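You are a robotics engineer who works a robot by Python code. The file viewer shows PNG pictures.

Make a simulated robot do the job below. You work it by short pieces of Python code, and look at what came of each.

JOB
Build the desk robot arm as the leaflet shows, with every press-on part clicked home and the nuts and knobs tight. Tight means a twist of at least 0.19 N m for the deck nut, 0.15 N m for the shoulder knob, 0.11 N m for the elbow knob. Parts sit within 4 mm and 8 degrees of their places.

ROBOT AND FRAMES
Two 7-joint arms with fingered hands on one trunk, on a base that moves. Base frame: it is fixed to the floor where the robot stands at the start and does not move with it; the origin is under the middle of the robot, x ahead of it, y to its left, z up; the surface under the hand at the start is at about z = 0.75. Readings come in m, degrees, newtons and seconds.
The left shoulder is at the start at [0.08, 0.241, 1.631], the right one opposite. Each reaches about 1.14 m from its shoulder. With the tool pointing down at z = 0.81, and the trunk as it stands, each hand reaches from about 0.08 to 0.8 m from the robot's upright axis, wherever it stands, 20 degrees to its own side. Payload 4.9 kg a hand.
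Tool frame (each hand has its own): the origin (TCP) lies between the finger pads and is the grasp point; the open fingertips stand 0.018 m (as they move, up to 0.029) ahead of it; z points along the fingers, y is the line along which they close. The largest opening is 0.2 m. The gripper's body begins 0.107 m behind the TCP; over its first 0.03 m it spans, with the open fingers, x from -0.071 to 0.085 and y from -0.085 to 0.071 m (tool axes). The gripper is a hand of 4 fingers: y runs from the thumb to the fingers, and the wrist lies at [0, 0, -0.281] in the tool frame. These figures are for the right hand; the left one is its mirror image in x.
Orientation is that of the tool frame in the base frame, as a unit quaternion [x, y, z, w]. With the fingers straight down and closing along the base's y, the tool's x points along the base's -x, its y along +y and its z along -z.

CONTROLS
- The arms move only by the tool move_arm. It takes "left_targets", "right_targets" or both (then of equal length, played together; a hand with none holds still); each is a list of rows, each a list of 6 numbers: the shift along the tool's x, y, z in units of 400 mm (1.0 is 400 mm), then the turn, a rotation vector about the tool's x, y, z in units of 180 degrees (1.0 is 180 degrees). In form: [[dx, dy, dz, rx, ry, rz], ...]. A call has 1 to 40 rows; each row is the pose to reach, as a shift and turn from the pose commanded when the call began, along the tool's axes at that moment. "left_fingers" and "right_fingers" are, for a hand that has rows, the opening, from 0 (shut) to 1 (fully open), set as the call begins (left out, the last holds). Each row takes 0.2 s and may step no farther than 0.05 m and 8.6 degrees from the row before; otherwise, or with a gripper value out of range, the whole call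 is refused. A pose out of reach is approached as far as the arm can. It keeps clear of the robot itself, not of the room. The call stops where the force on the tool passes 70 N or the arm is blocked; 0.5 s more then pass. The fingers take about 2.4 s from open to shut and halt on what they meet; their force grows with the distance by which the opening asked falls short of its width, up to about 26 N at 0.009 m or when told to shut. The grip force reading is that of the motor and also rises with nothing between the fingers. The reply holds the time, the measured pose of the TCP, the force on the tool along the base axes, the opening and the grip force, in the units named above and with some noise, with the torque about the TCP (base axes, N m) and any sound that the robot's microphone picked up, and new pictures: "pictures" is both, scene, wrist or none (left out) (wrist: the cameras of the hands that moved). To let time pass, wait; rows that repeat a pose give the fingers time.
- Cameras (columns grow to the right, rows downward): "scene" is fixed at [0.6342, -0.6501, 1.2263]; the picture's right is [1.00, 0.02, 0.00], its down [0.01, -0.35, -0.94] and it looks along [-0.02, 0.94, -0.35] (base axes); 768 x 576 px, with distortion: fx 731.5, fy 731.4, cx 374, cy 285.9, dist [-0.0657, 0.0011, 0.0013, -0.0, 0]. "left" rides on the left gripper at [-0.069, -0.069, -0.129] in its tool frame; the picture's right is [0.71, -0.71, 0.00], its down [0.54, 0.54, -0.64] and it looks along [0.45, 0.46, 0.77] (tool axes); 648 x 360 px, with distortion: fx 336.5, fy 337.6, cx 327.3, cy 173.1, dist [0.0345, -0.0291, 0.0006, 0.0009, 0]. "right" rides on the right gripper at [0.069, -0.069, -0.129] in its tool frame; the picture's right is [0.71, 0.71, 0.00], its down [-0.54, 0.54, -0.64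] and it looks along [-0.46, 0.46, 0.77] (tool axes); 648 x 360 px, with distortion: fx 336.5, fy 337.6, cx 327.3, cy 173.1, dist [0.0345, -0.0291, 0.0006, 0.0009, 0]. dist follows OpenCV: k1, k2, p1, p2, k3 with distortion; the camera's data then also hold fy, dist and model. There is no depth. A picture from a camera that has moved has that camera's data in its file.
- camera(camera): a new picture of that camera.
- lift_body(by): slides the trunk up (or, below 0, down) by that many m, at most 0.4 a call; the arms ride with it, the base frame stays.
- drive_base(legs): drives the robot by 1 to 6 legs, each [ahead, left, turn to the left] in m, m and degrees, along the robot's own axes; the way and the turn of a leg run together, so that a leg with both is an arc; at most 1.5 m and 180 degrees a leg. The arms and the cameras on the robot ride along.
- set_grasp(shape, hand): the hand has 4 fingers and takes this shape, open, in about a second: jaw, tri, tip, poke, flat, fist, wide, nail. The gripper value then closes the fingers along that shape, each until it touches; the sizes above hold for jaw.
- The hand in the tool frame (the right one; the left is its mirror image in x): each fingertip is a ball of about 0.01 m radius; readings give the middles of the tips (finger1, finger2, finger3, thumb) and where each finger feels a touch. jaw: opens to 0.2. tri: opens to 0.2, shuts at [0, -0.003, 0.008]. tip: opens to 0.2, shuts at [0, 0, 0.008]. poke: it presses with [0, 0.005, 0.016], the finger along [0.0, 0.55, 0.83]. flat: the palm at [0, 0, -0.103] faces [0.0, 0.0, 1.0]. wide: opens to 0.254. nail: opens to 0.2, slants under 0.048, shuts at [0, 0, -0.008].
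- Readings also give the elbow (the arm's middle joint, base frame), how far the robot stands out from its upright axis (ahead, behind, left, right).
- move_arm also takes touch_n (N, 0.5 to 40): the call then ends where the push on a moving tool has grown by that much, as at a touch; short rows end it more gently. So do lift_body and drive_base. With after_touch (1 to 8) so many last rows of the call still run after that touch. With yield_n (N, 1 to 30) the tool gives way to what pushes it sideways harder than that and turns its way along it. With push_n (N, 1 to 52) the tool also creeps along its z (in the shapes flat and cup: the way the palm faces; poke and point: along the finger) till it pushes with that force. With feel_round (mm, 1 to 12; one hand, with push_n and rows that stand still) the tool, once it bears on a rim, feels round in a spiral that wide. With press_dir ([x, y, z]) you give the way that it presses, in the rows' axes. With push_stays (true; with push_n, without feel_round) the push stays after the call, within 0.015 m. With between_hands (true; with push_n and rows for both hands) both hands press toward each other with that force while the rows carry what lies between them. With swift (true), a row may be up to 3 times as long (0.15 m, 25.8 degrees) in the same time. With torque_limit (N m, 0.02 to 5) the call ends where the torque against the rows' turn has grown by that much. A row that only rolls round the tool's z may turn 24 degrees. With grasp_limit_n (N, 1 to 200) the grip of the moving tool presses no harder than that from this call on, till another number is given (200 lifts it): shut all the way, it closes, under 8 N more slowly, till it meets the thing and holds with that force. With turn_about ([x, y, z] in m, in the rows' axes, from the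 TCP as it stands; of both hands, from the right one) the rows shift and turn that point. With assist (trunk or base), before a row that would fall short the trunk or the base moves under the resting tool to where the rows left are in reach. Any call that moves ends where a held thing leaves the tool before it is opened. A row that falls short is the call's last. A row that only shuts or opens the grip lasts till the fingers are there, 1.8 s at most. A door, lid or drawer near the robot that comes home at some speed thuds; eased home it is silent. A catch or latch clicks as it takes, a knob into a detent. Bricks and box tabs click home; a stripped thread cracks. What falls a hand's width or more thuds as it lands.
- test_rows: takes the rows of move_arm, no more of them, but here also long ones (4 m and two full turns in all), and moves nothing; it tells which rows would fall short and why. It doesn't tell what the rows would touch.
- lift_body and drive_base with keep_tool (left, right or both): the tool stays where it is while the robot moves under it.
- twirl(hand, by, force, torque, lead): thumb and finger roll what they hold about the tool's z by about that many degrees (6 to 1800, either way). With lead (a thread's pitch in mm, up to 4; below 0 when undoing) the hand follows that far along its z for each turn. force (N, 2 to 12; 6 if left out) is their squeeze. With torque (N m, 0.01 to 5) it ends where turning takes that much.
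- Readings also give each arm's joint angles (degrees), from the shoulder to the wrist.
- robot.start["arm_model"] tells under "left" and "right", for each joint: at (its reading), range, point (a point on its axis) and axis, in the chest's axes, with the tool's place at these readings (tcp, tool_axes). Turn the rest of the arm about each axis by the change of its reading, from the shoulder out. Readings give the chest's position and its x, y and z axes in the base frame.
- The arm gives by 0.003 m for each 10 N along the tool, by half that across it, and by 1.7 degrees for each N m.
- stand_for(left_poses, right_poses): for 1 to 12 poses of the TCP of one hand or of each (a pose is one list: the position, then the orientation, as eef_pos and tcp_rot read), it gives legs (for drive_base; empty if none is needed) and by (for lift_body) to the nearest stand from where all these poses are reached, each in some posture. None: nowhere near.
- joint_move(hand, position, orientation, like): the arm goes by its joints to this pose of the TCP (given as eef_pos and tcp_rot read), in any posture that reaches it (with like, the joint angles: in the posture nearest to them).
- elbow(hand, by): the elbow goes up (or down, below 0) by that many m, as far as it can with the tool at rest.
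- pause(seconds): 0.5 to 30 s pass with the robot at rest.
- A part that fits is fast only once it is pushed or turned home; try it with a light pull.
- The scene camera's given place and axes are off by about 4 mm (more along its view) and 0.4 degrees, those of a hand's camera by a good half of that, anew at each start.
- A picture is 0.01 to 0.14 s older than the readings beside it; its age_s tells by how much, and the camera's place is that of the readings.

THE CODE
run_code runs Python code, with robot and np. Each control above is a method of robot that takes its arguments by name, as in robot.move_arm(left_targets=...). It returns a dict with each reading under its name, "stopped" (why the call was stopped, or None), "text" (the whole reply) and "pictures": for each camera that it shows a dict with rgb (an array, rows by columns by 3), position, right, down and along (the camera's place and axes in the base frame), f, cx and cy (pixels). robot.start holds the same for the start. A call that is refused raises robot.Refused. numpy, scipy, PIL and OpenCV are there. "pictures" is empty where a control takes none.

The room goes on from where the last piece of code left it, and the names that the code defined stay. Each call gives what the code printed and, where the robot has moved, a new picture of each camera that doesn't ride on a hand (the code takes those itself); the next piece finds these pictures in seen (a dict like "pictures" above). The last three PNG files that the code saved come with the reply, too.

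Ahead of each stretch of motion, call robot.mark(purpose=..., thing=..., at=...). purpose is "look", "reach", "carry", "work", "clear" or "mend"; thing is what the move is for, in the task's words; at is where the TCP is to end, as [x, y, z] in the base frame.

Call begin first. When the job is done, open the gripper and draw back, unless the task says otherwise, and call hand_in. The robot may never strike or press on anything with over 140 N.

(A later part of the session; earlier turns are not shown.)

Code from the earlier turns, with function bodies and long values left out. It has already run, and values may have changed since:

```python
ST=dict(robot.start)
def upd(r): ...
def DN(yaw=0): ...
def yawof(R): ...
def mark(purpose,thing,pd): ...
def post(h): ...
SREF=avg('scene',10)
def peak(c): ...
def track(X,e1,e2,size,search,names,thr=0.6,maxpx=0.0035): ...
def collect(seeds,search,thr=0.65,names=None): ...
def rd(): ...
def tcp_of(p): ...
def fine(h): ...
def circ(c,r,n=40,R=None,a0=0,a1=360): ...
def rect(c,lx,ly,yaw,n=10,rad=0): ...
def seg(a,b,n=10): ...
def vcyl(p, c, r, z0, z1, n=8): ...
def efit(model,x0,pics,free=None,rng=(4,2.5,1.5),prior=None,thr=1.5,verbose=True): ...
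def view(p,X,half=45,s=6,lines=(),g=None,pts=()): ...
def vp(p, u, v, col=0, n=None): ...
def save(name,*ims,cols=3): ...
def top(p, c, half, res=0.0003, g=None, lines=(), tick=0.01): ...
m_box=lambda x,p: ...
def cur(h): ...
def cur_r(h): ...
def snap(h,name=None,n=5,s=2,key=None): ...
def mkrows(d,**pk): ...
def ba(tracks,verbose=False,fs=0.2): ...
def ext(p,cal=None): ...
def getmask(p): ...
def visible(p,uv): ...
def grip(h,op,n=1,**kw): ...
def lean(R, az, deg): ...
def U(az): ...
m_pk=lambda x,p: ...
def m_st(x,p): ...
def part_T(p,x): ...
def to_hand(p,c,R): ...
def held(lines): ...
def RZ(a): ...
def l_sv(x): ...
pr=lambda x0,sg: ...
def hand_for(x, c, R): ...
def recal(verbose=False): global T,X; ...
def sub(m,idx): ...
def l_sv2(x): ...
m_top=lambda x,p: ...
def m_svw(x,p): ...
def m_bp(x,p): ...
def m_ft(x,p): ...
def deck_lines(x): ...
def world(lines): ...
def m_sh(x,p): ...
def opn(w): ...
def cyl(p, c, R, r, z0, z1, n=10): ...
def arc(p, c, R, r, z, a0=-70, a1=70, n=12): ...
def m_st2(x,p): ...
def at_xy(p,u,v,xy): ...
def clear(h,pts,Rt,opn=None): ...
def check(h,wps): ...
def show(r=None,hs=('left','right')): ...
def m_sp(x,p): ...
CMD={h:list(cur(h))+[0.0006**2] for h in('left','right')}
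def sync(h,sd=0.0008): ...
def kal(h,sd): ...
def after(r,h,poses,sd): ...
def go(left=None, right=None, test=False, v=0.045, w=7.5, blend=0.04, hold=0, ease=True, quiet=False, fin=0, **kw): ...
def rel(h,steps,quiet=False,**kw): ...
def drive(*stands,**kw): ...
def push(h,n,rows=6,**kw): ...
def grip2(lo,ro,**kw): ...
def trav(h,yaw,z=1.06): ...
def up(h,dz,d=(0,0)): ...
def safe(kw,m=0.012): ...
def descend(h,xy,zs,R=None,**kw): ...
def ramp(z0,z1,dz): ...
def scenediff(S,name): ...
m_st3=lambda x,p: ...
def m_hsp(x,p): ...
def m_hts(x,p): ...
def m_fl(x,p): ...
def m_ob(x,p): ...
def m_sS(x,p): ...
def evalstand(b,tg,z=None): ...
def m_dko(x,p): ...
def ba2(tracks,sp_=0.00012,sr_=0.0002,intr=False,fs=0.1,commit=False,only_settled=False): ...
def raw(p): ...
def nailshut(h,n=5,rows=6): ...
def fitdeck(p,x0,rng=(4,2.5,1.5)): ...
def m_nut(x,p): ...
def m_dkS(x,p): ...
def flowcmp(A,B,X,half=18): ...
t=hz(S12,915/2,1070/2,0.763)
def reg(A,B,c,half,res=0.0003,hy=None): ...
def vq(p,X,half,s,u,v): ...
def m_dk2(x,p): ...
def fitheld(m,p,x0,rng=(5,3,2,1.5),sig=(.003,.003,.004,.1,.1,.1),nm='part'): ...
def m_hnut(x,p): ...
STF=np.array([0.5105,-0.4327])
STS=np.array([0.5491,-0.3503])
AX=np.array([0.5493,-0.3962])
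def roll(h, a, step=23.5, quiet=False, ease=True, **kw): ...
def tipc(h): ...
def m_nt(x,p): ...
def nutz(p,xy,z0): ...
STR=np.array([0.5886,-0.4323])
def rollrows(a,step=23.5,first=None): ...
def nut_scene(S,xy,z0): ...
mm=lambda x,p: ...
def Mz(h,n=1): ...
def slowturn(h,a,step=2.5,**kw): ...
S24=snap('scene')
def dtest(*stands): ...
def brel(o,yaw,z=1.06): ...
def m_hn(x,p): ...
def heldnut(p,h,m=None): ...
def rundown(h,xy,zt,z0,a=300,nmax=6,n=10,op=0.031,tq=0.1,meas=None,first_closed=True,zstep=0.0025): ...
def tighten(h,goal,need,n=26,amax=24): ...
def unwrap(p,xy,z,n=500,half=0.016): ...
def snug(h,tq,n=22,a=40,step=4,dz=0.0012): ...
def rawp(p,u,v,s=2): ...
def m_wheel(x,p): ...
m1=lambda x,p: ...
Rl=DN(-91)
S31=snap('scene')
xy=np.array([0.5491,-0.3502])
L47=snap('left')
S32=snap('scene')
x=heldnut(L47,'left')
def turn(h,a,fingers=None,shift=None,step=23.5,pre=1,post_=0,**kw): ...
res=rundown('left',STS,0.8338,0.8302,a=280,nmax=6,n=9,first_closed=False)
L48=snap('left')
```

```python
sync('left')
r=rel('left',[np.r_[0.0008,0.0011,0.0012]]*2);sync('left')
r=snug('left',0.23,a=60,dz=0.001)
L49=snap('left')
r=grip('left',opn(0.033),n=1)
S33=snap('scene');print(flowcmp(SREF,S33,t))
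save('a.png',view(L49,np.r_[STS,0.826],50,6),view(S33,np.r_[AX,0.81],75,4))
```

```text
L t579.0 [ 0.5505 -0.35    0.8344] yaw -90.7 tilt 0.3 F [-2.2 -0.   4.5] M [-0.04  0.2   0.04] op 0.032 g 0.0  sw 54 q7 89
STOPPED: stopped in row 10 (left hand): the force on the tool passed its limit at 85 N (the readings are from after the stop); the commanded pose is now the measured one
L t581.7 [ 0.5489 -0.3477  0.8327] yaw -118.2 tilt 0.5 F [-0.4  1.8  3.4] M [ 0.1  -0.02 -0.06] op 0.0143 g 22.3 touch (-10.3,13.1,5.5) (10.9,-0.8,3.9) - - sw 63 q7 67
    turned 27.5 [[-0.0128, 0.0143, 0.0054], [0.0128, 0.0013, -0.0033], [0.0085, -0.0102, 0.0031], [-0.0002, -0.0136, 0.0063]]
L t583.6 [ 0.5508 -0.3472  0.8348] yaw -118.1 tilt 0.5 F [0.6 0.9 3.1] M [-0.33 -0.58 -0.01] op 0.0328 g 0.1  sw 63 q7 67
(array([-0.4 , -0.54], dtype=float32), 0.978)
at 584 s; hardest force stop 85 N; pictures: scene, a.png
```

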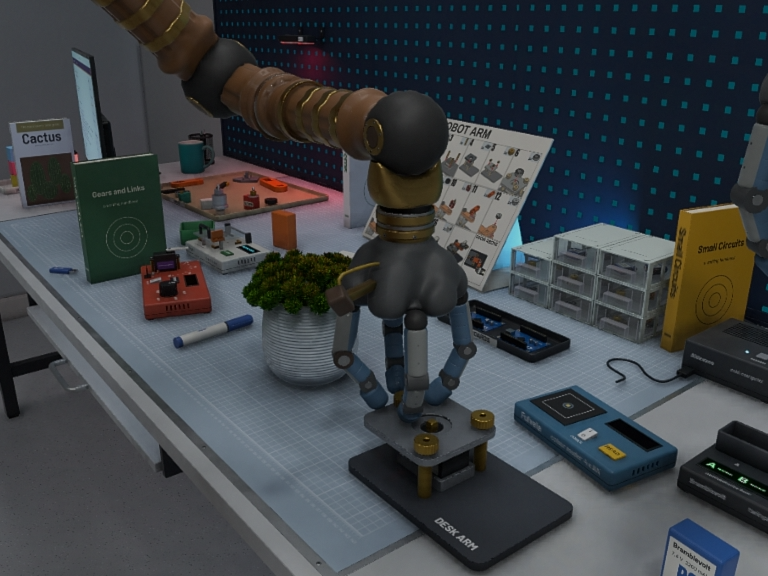

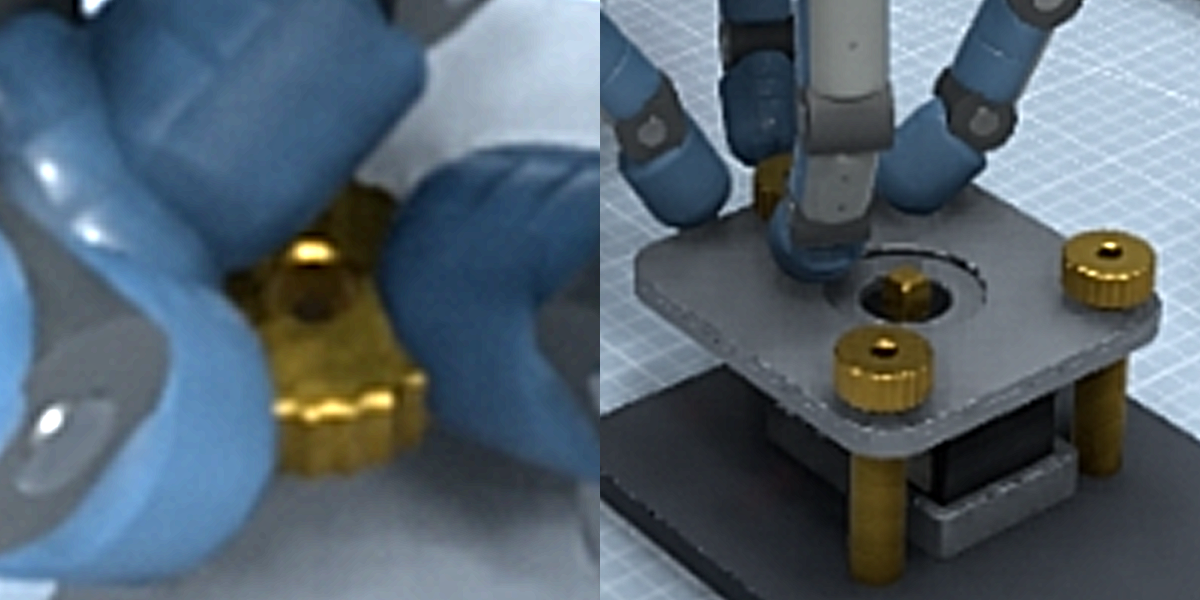

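```python
L50=snap('left');x=efit(m_nt,np.r_[STS,0.827],[L50],free=[0,1],rng=(6,4,2,1.5));print(cur('left')[0],ST['left_fingertips'])
for nm,xy in(('rear',STR),('front',STF)): print(nm,flowcmp(S24 if nm=='rear' else seen['scene'] if False else S31,S33,np.r_[xy,0.822],10))
save('a.png',view(L50,np.r_[STS,0.826],70,5,lines=m_nt(x,L50)),unwrap(L48,STS,0.827,600,0.02),unwrap(L50,STS,0.827,600,0.02))
```

```text
fit [ 0.5509 -0.3501  0.827 ] n 41/42 med 0.30 px
[ 0.5508 -0.3472  0.8348] [[-0.0272, -0.0005, 0.0086], [0.0001, 0.0303, 0.0091], [0.0262, -0.0003, 0.0073], [0.0001, -0.0259, 0.0079]]
rear (array([0.72, 0.25], dtype=float32), 0.944)
front (array([ 0.8 , -0.62], dtype=float32), 0.901)
at 584 s; pictures: none, as the robot has not moved
```

```python
STS=np.array([0.5508,-0.3500]);sync('left');p=cur('left')[0];d=STS-p[:2]
mark('mend','deck nut',np.r_[STS,0.834])
r=rel('left',[np.r_[d*0.3,0.0025],np.r_[d,0.0025],np.r_[d,0.001],np.r_[d,0.0005]],left_fingers=opn(0.029));sync('left')
r=grip('left',0.0,n=1,grasp_limit_n=20);print(ST['left_fingertips'],tipc('left'))
T=np.array(ST['left_fingertips']);print(np.hypot(T[:,0],T[:,1]))
def bite(h,tq,a=21,step=3,pn=5):
    k=int(np.ceil(a/step));y0=yawof(cur(h)[1])
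    r=upd(robot.move_arm(**{h+'_targets':[[0,0,0,0,0,float(a*(i+1)/k/180)] for i in range(k)]},torque_limit=tq,push_n=pn));show(r,(h,));sync(h)
    print('    turned %.1f'%((y0-yawof(cur(h)[1])+180)%360-180),ST[h+'_fingertips']);return r
off=max(abs(T[0,0]+T[2,0]),abs(T[1,1]+T[3,1]))/2
if off<0.0016:
    mark('work','deck nut',np.r_[STS,0.834])
    r=bite('left',0.27)
L51=snap('left');save('a.png',unwrap(L50,STS,0.827,600,0.02),unwrap(L51,STS,0.827,600,0.02))
```

```text
STOPPED: stopped in row 3 (left hand): the held thing left the tool; the commanded pose is now the measured one
L t584.6 [ 0.5488 -0.3485  0.833 ] yaw -118.1 tilt 0.6 F [ 1.3 -1.9  0.8] M [-0.   -0.02  0.  ] op 0.03 g 9.4 touch (-14.3,1.1,5.9) (-0.5,13.9,5.1) (11.1,0.8,5.7) (-0.8,-11.2,5.3) sw 63 q7 67
L t585.3 [ 0.5487 -0.3482  0.8327] yaw -118.1 tilt 0.6 F [ 1.2 -2.1 -0.1] M [-0.05 -0.03 -0.01] op 0.0292 g 20.3 touch (-13.8,1.5,5.8) (-1.1,14.3,5.6) (11.0,0.6,4.8) (-1.9,-10.5,5.7) sw 63 q7 67
[[-0.02, -0.002, 0.0061], [0.0005, 0.0213, 0.0048], [0.0165, 0.0005, 0.0038], [0.0004, -0.0172, 0.0048]] [ 0.5497 -0.3507]
[0.0201 0.0213 0.0165 0.0172]
at 585 s; pictures: scene, a.png
```

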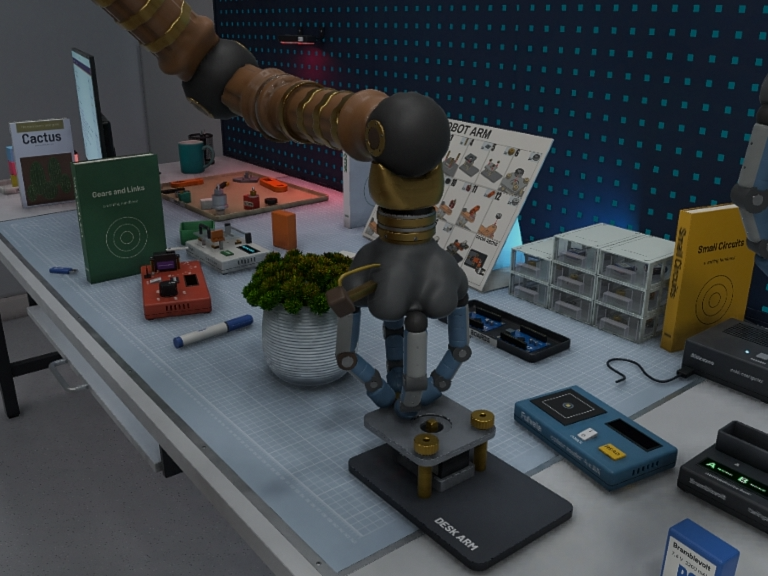

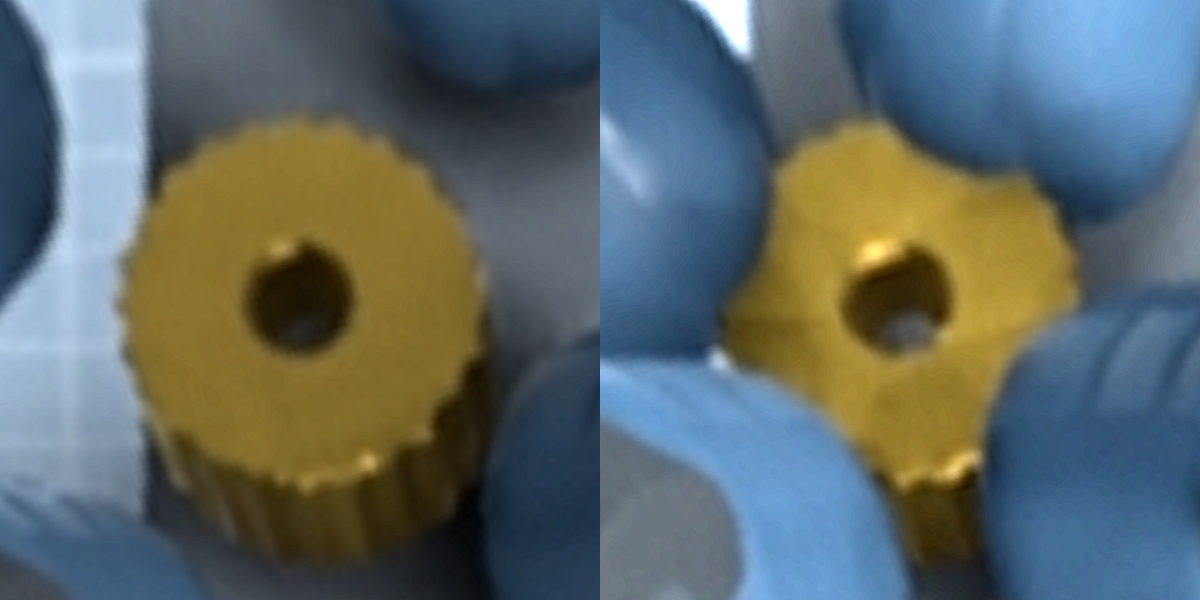

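```python
r=grip('left',opn(0.040),n=2);print(ST['left_fingertips']);sync('left');p=cur('left')[0]
STS=np.array([0.5504,-0.3502]);d=STS-p[:2]
r=rel('left',[np.r_[d*0.3,0.003],np.r_[d,0.005],np.r_[d,0.005],np.r_[d,0.005]]);print(ST['left_fingertips'])
L52=snap('left');x=efit(m_nt,np.r_[STS,0.827],[L52],free=[0,1],rng=(6,4,2,1.5));print(cur('left')[0])
save('a.png',view(L52,np.r_[STS,0.826],70,5,lines=m_nt(x,L52)))
```

```text
L t587.0 [ 0.5485 -0.3479  0.8333] yaw -118.1 tilt 0.7 F [ 0.4 -0.6 -0.5] M [ 0.    0.02 -0.01] op 0.0399 g 0.1  sw 63 q7 67
[[-0.0294, -0.0002, 0.0083], [-0.0002, 0.029, 0.0084], [0.0291, -0.0002, 0.0077], [0.0005, -0.0285, 0.0079]]
L t587.9 [ 0.552  -0.3506  0.8382] yaw -118.2 tilt 0.7 F [0. 0. 0.] M [-0.02 -0.04 -0.05] op 0.0398 g 0.0  sw 63 q7 67
[[-0.0294, -0.0002, 0.0083], [-0.0001, 0.0297, 0.0079], [0.0291, -0.0002, 0.0077], [0.0005, -0.0285, 0.0079]]
fit [ 0.5509 -0.3502  0.827 ] n 41/42 med 0.38 px
[ 0.552  -0.3506  0.8382]
at 588 s; pictures: scene, a.png
```

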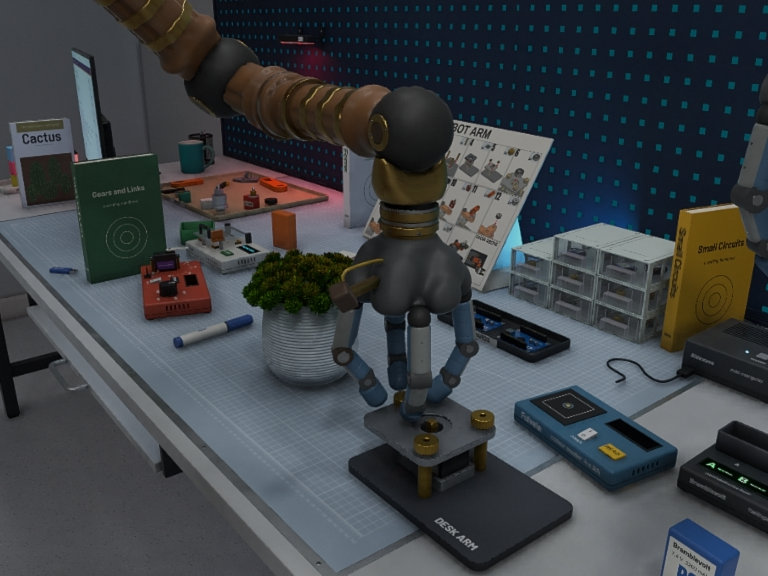

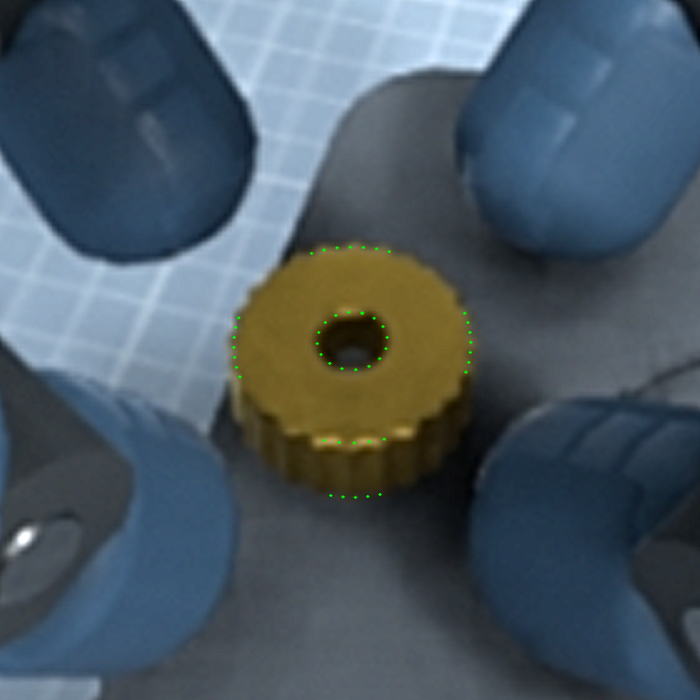

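```python
STS=np.array([0.5508,-0.3502]);sync('left');p=cur('left')[0];d=STS-p[:2];Rv=DN(yawof(CMD['left'][1]));rv=(Rv*CMD['left'][1].inv()).as_rotvec(degrees=True)
mark('reach','deck nut',np.r_[STS,0.833])
r=rel('left',[np.r_[d,z-p[2],rv] for z in(0.836,0.8342,0.8332,0.8332)]);sync('left')
r=grip('left',0.0,n=1,grasp_limit_n=18);print(ST['left_fingertips'],tipc('left'))
T=np.array(ST['left_fingertips']);print(np.hypot(T[:,0],T[:,1]))
off=max(abs(T[0,0]+T[2,0]),abs(T[1,1]+T[3,1]))/2
if off<0.0016 and T[:,2].min()>0.006:
    mark('work','deck nut',np.r_[STS,0.833])
    r=bite('left',0.27)
L53=snap('left');save('a.png',unwrap(L52,STS,0.827,600,0.02),unwrap(L53,STS,0.827,600,0.02))
```

```text
L t588.8 [ 0.5501 -0.3499  0.8335] yaw -118.1 tilt 0.1 F [ 0.1 -0.1  0. ] M [-0.01 -0.01  0.  ] op 0.0398 g 0.1  sw 62 q7 67
L t589.7 [ 0.5502 -0.3508  0.8347] yaw -118.2 tilt 0.1 F [ 0.6 -0.2  2.8] M [-0.06  0.05 -0.01] op 0.0209 g 0.1  sw 62 q7 67
[[-0.0215, -0.0007, 0.0082], [0.0, 0.0211, 0.0083], [0.0223, 0.0001, 0.008], [-0.0013, -0.0199, 0.0086]] [ 0.5509 -0.3507]
[0.0215 0.0211 0.0223 0.0199]
L t591.5 [ 0.5504 -0.3496  0.8337] yaw -139.1 tilt 0.2 F [ 1.  -2.9 -0.2] M [-0.07 -0.05 -0.02] op 0.0149 g 18.0 touch (-12.3,1.8,7.7) (0.8,12.2,8.1) (11.5,-1.2,6.0) (-0.1,-12.7,8.0) sw 68 q7 49
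    turned 20.9 [[-0.0155, 0.0003, 0.0072], [0.0024, 0.0157, 0.0085], [0.0161, -0.0007, 0.0065], [0.0005, -0.0147, 0.008]]
at 591 s; pictures: scene, a.png
```

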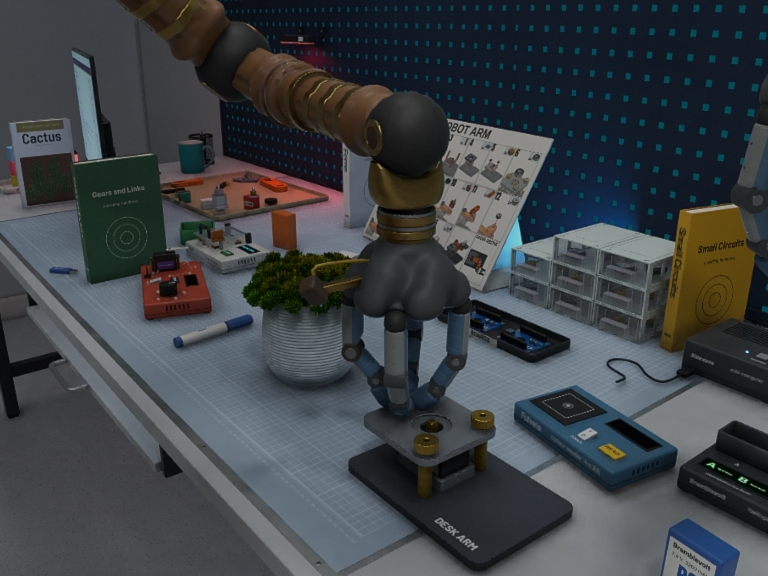

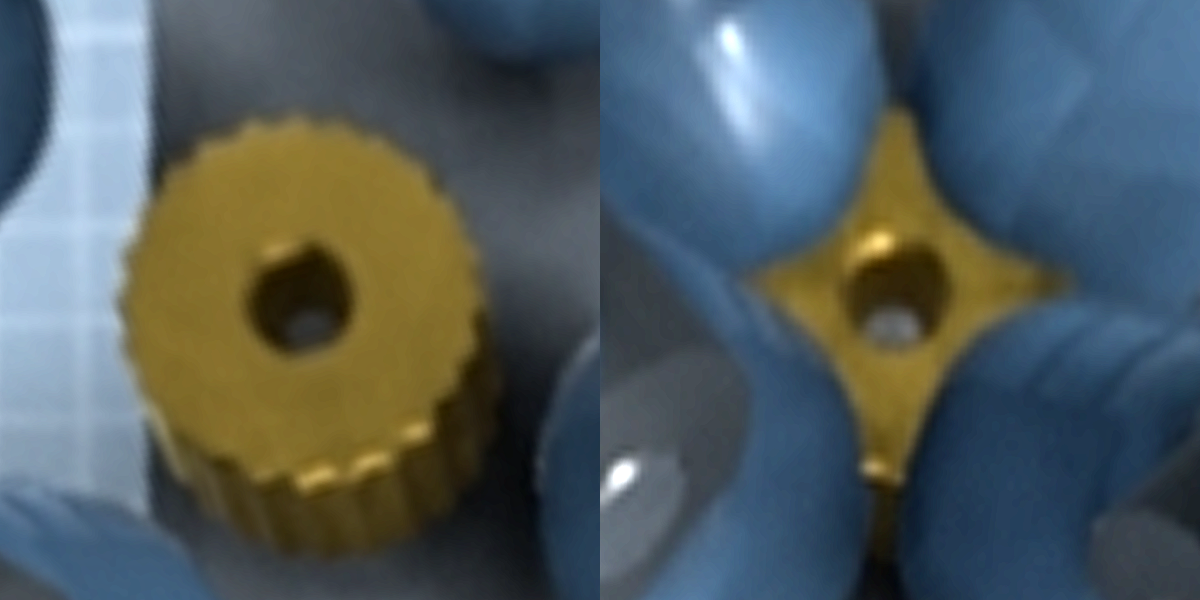

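```python
r=slowturn('left',42,step=6,torque_limit=0.08,left_fingers=0.0,grasp_limit_n=11);print(ST['left_fingertips'])
L54=snap('left');S34=snap('scene');print(nut_scene(S34,STS,0.828),nut_scene(S34,STR+[0.0005,-0.0003],0.827),nut_scene(S34,STF+[0.0008,0.0003],0.827))
save('a.png',view(L48,np.r_[STS,0.826],30,10),view(L52,np.r_[STS,0.826],30,10),view(L54,np.r_[STS,0.826],30,10),view(S34,np.r_[STS,0.825],25,12),view(S33,np.r_[STS,0.825],25,12),view(S32,np.r_[STS,0.825],25,12))
```

```text
STOPPED: stopped in row 7 (left hand): the torque grew by the amount asked; the commanded pose is now the measured one
L t593.6 [ 0.552  -0.3513  0.8357] yaw -180.9 tilt 0.3 F [ 6.5 -4.6  0.6] M [-0.01  0.01  0.  ] op 0.0132 g 11.3 touch (-12.9,7.2,6.9) (3.6,9.1,6.1) (8.5,-1.8,6.2) (-1.7,-13.3,8.0) sw 80 q7 13
    turned 41.8
[[-0.0155, 0.0089, 0.0069], [0.0072, 0.0117, 0.0062], [0.0128, -0.0035, 0.0045], [0.0003, -0.0159, 0.0079]]
0.8292149689543775 0.8272353910033444 0.8274075782341045
at 594 s; pictures: scene, a.png
```

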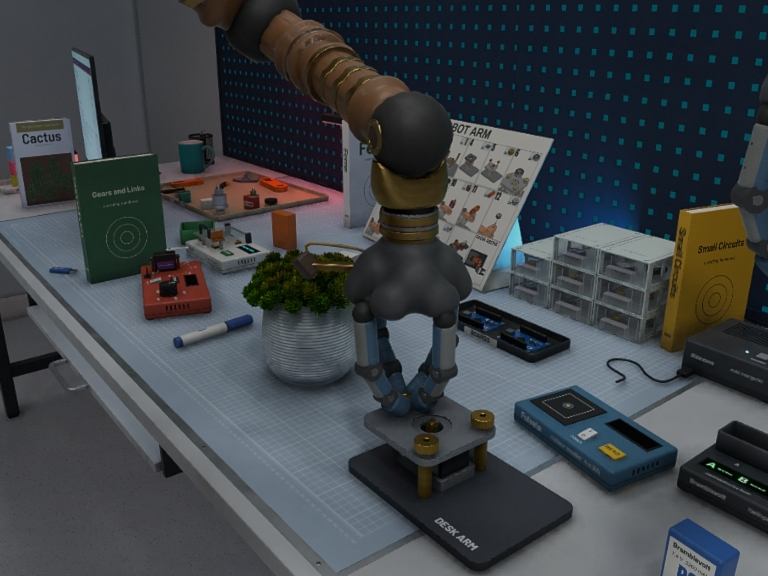

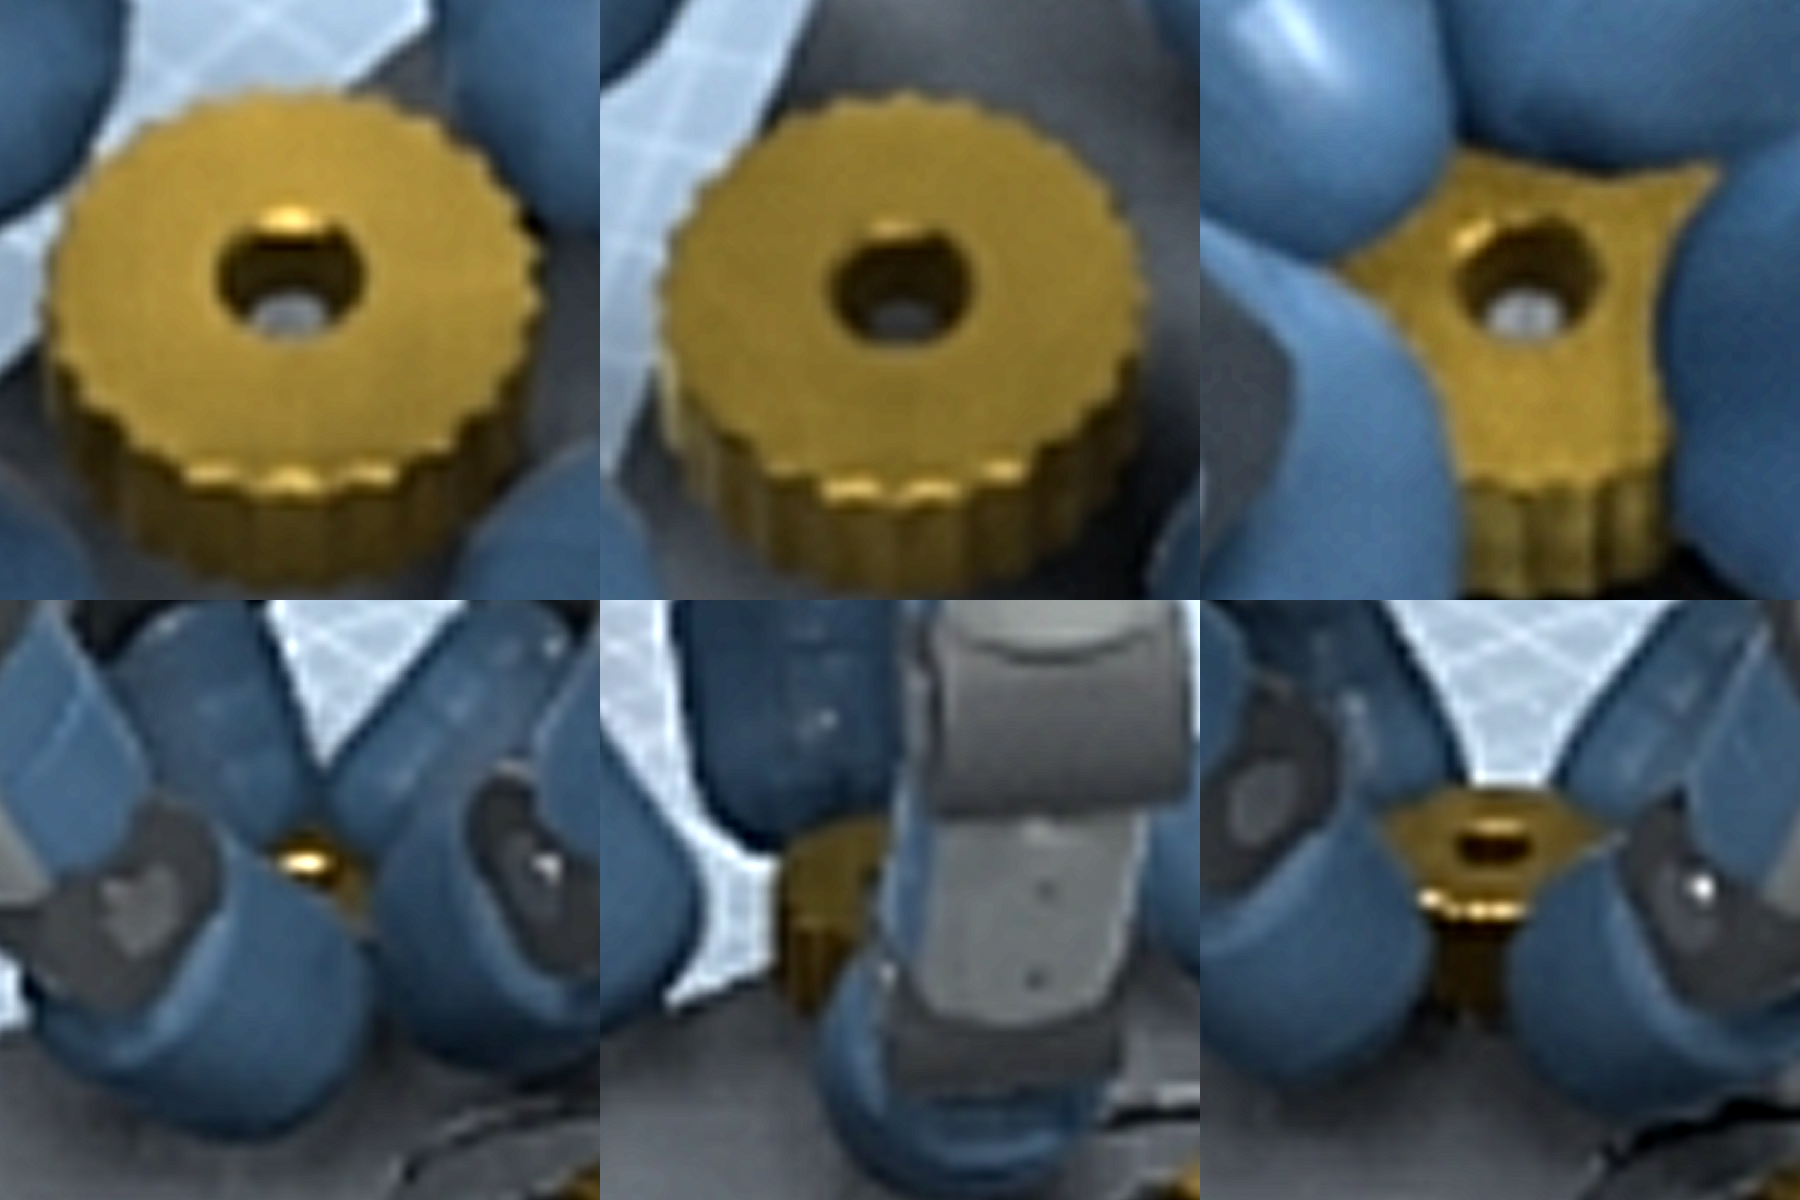

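```python
mark('clear','deck nut',np.r_[STS,0.9])
r=grip('left',opn(0.040),n=1);sync('left')
wl=[up('left',0.07),(np.array([0.62,-0.30,0.99]),DN(-170)),brel((0.66,0.22),-153.5)]
safe(dict(left=wl));go(left=wl)
S35=snap('scene');print(nut_scene(S35,STS,0.827),flowcmp(SREF,S35,t))
Rh=DN(44);wr=[(np.array([0.58,-0.42,0.93]),Rh),(np.r_[STS,0.856],Rh)]
safe(dict(right=wr));mark('reach','deck nut',np.r_[STS,0.833])
go(right=wr,fin=1,hold=2,right_fingers=opn(0.033))
R50=snap('right');x=efit(m_nt,np.r_[STS,0.827],[R50],free=[0,1],rng=(6,4,2,1.5))
save('a.png',view(R50,np.r_[STS,0.826],70,5,lines=m_nt(x,R50)),view(S35,np.r_[AX,0.81],70,5))
```

```text
L t596.7 [ 0.5559 -0.3512  0.8334] yaw -181.0 tilt 0.4 F [0.6 0.2 0.1] M [-0.03  0.05  0.  ] op 0.0404 g 0.2  sw 80 q7 13
 check left ('plant', 0.086) monitor 0.374 ikerr 0.00 q [ 49  76 -91 106  76 -92   9]
11 every row is in reach
L t600.0 [ 0.7659 -0.1789  1.0599] yaw -153.4 tilt 0.2 F [-0.1 -0.   0.7] M [ 0.    0.   -0.02] op 0.0407 g 0.1  sw 82 q7 10
   err [[-5.4, 3.8, -0.1]]
0.8269889875845249 (array([-0.43, -0.53], dtype=float32), 0.975)
 check right ('plant', 0.132) monitor 0.891 ikerr 0.00 q [  30   64 -112  110   58  -80  -62]
12 every row is in reach
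R t603.3 [ 0.5499 -0.3504  0.856 ] yaw 44.2 tilt 0.3 F [0.6 0.  0.1] M [ 0.   -0.03 -0.01] op 0.0328 g 0.1  sw 69 q7 -68
   err [[-0.9, -0.2, -0.0]]
fit [ 0.5505 -0.3502  0.827 ] n 39/42 med 0.25 px
at 603 s; pictures: scene, a.png
```

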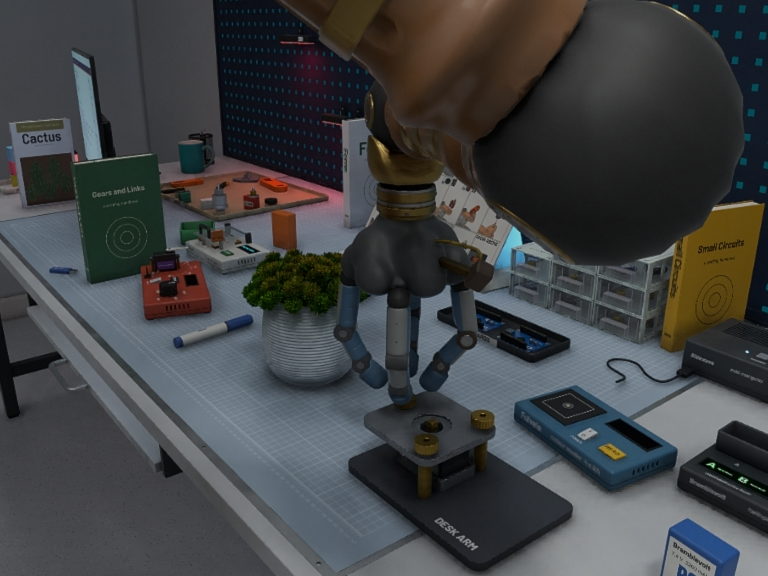

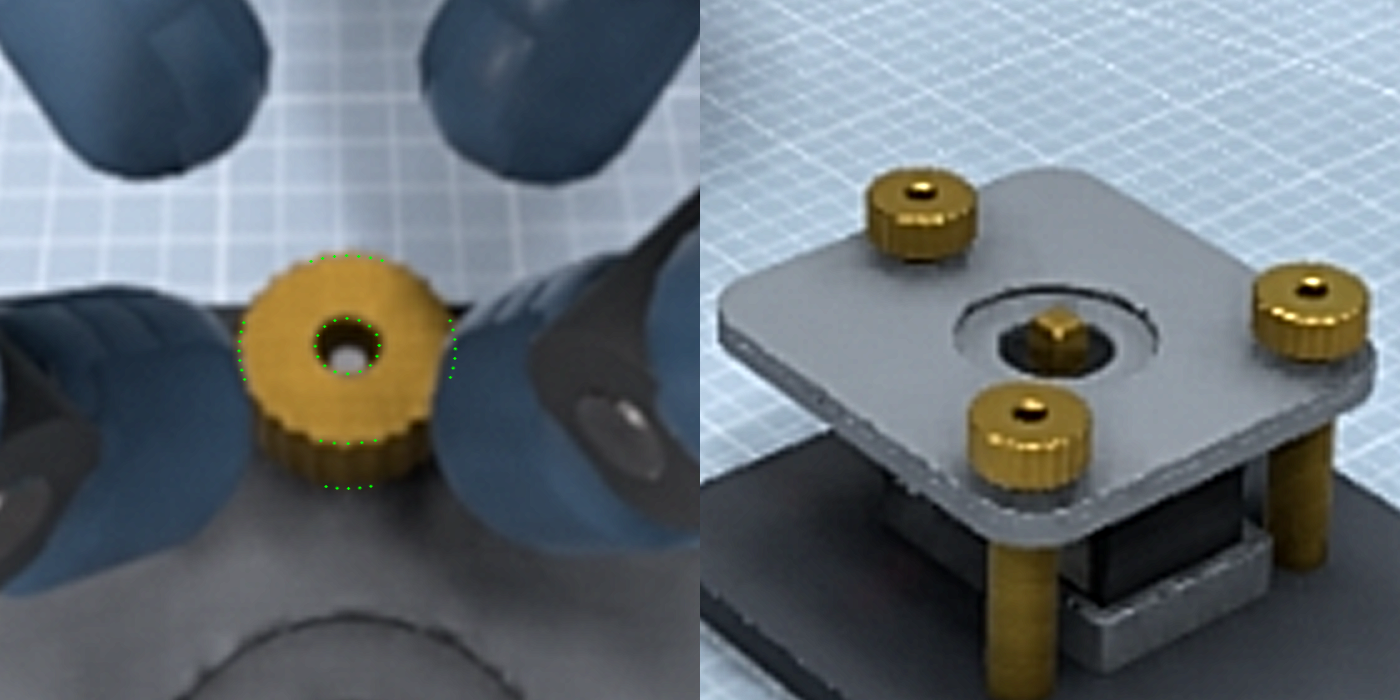

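```python
STS=np.array([0.5505,-0.3502])
r=descend('right',STS,ramp(0.856,0.838,0.006)+[0.8355,0.834,0.8332],touch_n=3)
mark('work','deck nut',np.r_[STS,0.833])
r=snug('right',0.1,n=10,a=48,step=6,dz=0.0003)
R51=snap('right');save('a.png',view(R51,np.r_[STS,0.826],40,8))
```

```text
R t605.0 [ 0.5497 -0.3495  0.8322] yaw 44.3 tilt 0.3 F [ 0.8 -0.3  1. ] M [-0.02 -0.03 -0.02] op 0.0328 g 0.0  sw 69 q7 -69
R t607.7 [ 0.5509 -0.3515  0.8335] yaw -3.9 tilt 0.3 F [ 3.  -4.8 -0.2] M [-0.   -0.09  0.04] op 0.0112 g 10.4 touch (9.7,-6.0,7.2) (1.1,13.6,7.6) (-11.0,0.5,8.2) (0.3,-11.4,8.7) sw 55 q7 -29
    turned 48.2 [[0.0133, -0.0097, 0.0076], [0.0019, 0.0169, 0.0076], [-0.0147, 0.0023, 0.0082], [0.0002, -0.0155, 0.0078]]
at 608 s; pictures: scene, a.png
```

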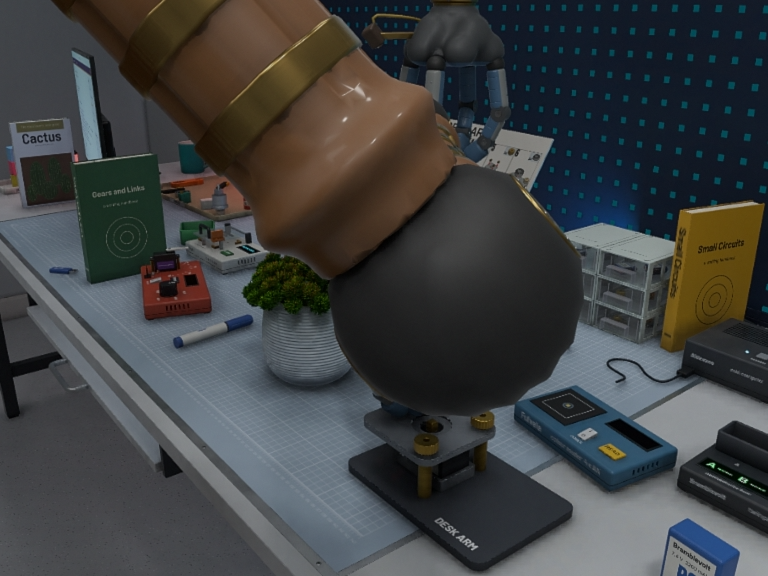

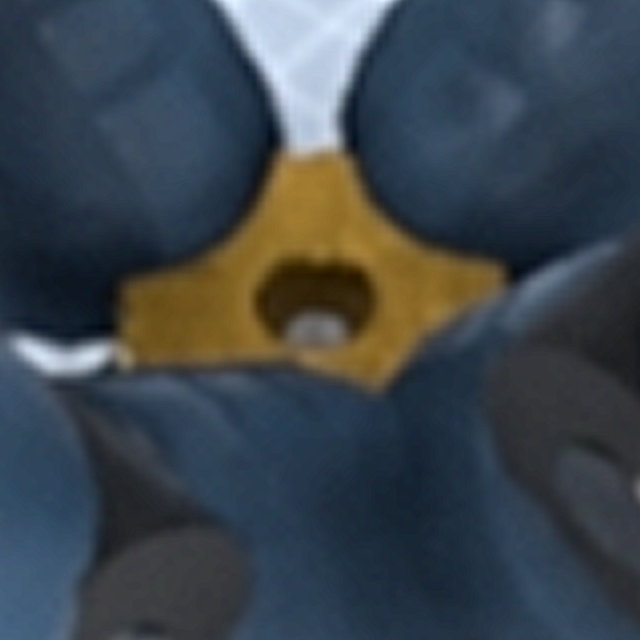

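```python
def tr(h):
    T=np.array(ST[h+'_fingertips']);print('      r',(np.hypot(T[:,0],T[:,1])*1e3).round(1),'ang',((np.degrees(np.arctan2(T[:,1],T[:,0]))+45)%90-45).round(0),'z',(T[:,2]*1e3).round(1))
for i in range(2): r=upd(robot.pause(seconds=0.5));show(r,('right',));tr('right')
r=grip('right',opn(0.034),n=1);sync('right');tr('right');p=cur('right')[0]
r=rel('right',[np.r_[STS-p[:2],0.8350-p[2]]]*2);sync('right')
R52=snap('right')
for n in(5,10,16):
    r=grip('right',0.0,n=3,grasp_limit_n=n);tr('right')
R53=snap('right')
save('a.png',unwrap(R50,STS,0.827,600,0.02),unwrap(R52,STS,0.827,600,0.02),unwrap(R53,STS,0.827,600,0.02))
```

```text
R t608.2 [ 0.5507 -0.3527  0.8329] yaw -3.9 tilt 0.2 F [ 2.4 -6.1  5.4] M [0.05 0.4  0.13] op 0.0114 g 9.8 touch (9.4,-7.3,7.0) (0.9,13.8,8.4) (-11.2,0.6,8.0) (0.9,-11.1,7.7) sw 55 q7 -29
      r [16.5 17.  14.9 15.5] ang [-36.  -6.  -9.   1.] z [7.6 7.6 8.2 7.8]
R t608.8 [ 0.5503 -0.3528  0.8331] yaw -3.9 tilt 0.3 F [ 2.  -5.9  5.1] M [-0.04 -0.1   0.06] op 0.0114 g 9.7 touch (10.1,-6.2,6.9) (0.3,13.6,7.7) (-12.1,1.3,8.3) (0.6,-11.0,8.2) sw 55 q7 -29
      r [16.5 17.  14.7 13.8] ang [-36.  -6.  -3.   2.] z [7.6 7.6 7.5 7.8]
R t611.0 [ 0.5508 -0.3529  0.8345] yaw -3.9 tilt 0.2 F [ 0.5 -0.7  0.3] M [ 0.04 -0.    0.01] op 0.0339 g 0.0  sw 55 q7 -29
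      r [26.6 27.2 27.3 27.2] ang [-1. -1. -0. -1.] z [8.4 9.2 7.8 7. ]
R t611.6 [ 0.5481 -0.348   0.832 ] yaw -3.9 tilt 0.3 F [ 0.   0.  -0.8] M [ 0.03 -0.01 -0.01] op 0.0338 g 0.0  sw 54 q7 -29
R t613.1 [ 0.548  -0.3475  0.8325] yaw -3.9 tilt 0.2 F [0.  0.7 1.5] M [-0.    0.01  0.01] op 0.0196 g 3.9 touch (11.7,0.3,8.1) (-0.1,8.5,6.6) (-11.7,-0.1,9.2) (0.1,-16.8,6.3) sw 54 q7 -29
      r [14.3 12.6 17.2 21.3] ang [ 4. -5. -3.  1.] z [7.9 6.8 9.1 7.1]
R t613.9 [ 0.5481 -0.3473  0.8319] yaw -3.9 tilt 0.2 F [0.7 2.5 0.8] M [0.02 0.03 0.03] op 0.0191 g 10.2 touch (9.4,0.5,8.5) (-0.3,7.4,6.7) (-12.4,0.1,8.0) (-0.1,-17.8,6.9) sw 54 q7 -29
      r [14.  12.5 16.2 21.3] ang [ 5. -1. -5.  1.] z [8.2 7.6 7.7 7.1]
R t614.6 [ 0.548  -0.3472  0.8319] yaw -3.9 tilt 0.2 F [0.7 3.  0.3] M [-0.01 -0.01  0.03] op 0.0186 g 15.8 touch (9.6,0.7,7.8) (-0.2,7.3,6.7) (-12.2,0.6,7.9) (1.0,-17.1,6.3) sw 54 q7 -29
      r [14.  11.3 16.2 20.3] ang [ 5. -3. -5.  0.] z [8.2 7.4 7.7 7.8]
at 615 s; pictures: scene, a.png
```

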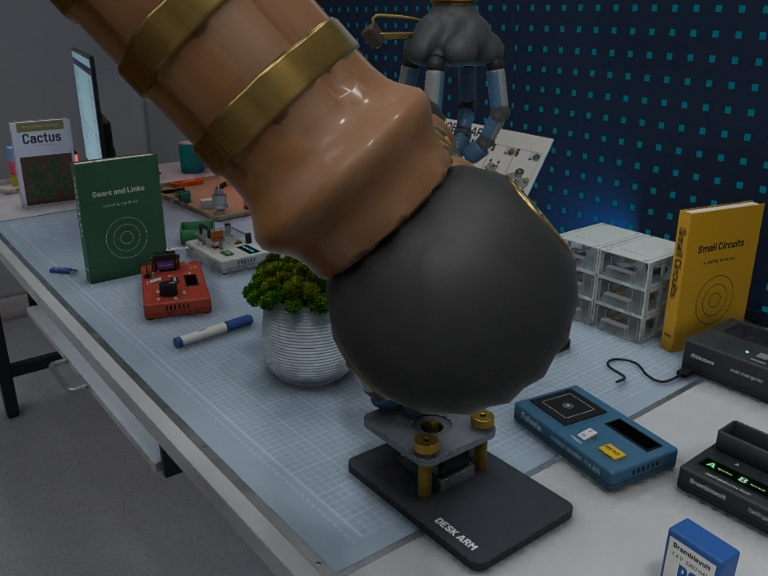

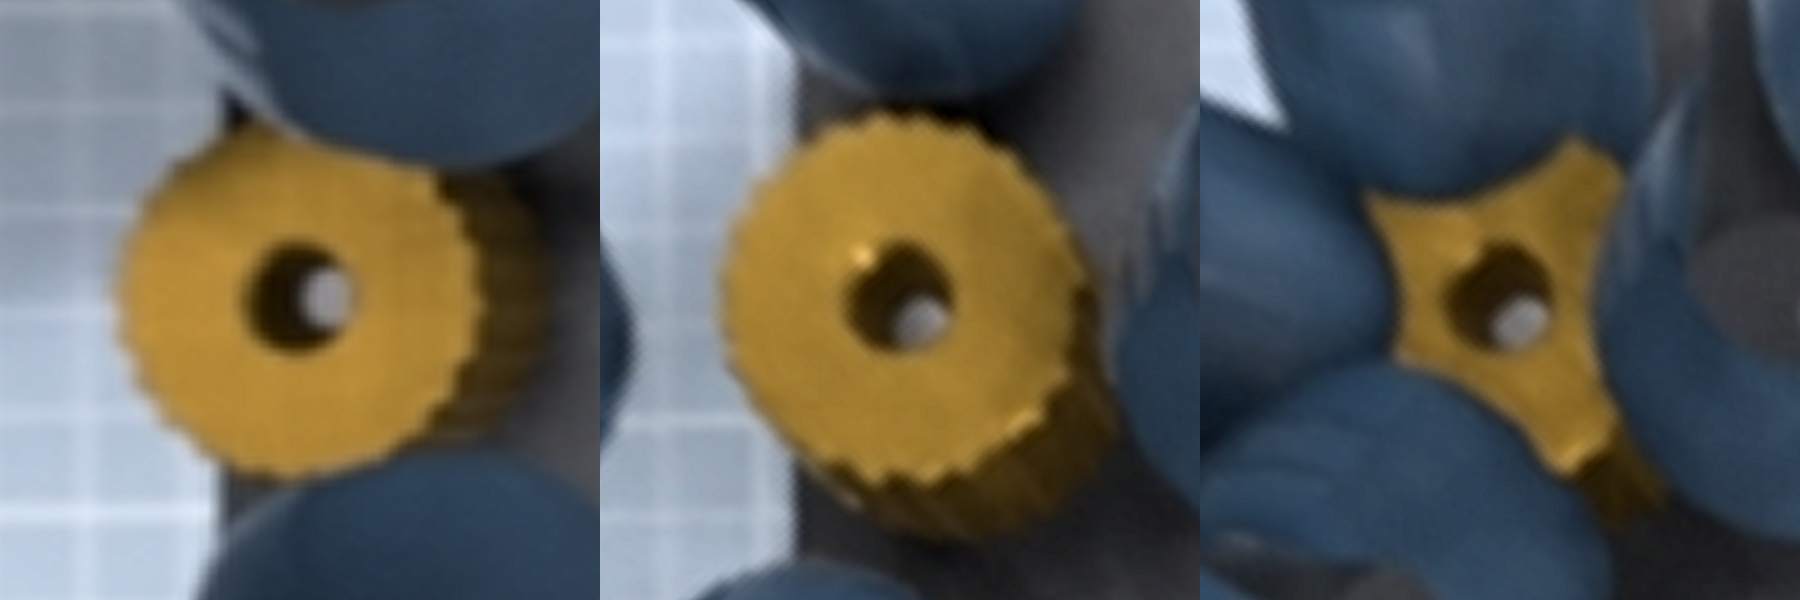

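```python
sync('right');p=cur('right')[0]
r=turn('right',-93,fingers=opn(0.036),shift=np.r_[STS-p[:2],0.8340-p[2]],step=12,post_=1);tr('right')
R54=snap('right');x=efit(m_nt,np.r_[STS,0.827],[R54],free=[0,1],rng=(6,4,2,1.5));print(cur('right')[0])
S36=snap('scene');print(nut_scene(S36,STS,0.827),flowcmp(SREF,S36,t))
save('a.png',view(R54,np.r_[STS,0.826],50,7,lines=m_nt(x,R54)),view(S36,np.r_[STS,0.822],30,11))
```

```text
R t618.0 [ 0.5518 -0.3517  0.8346] yaw 89.0 tilt 0.1 F [1.  0.5 0.4] M [-0.02 -0.02  0.  ] op 0.0352 g 0.1  sw 81 q7 -108
    turned -93 (np.float64(81.2), ('plant', 0.115, 0.877))
      r [27.8 28.1 28.  28.3] ang [0. 0. 1. 0.] z [7.8 7.2 7.5 7.8]
fit [ 0.5496 -0.351   0.827 ] n 40/42 med 0.40 px
[ 0.5518 -0.3517  0.8346]
0.8270014575515489 (array([-0.44, -0.5 ], dtype=float32), 0.976)
at 618 s; pictures: scene, a.png
```

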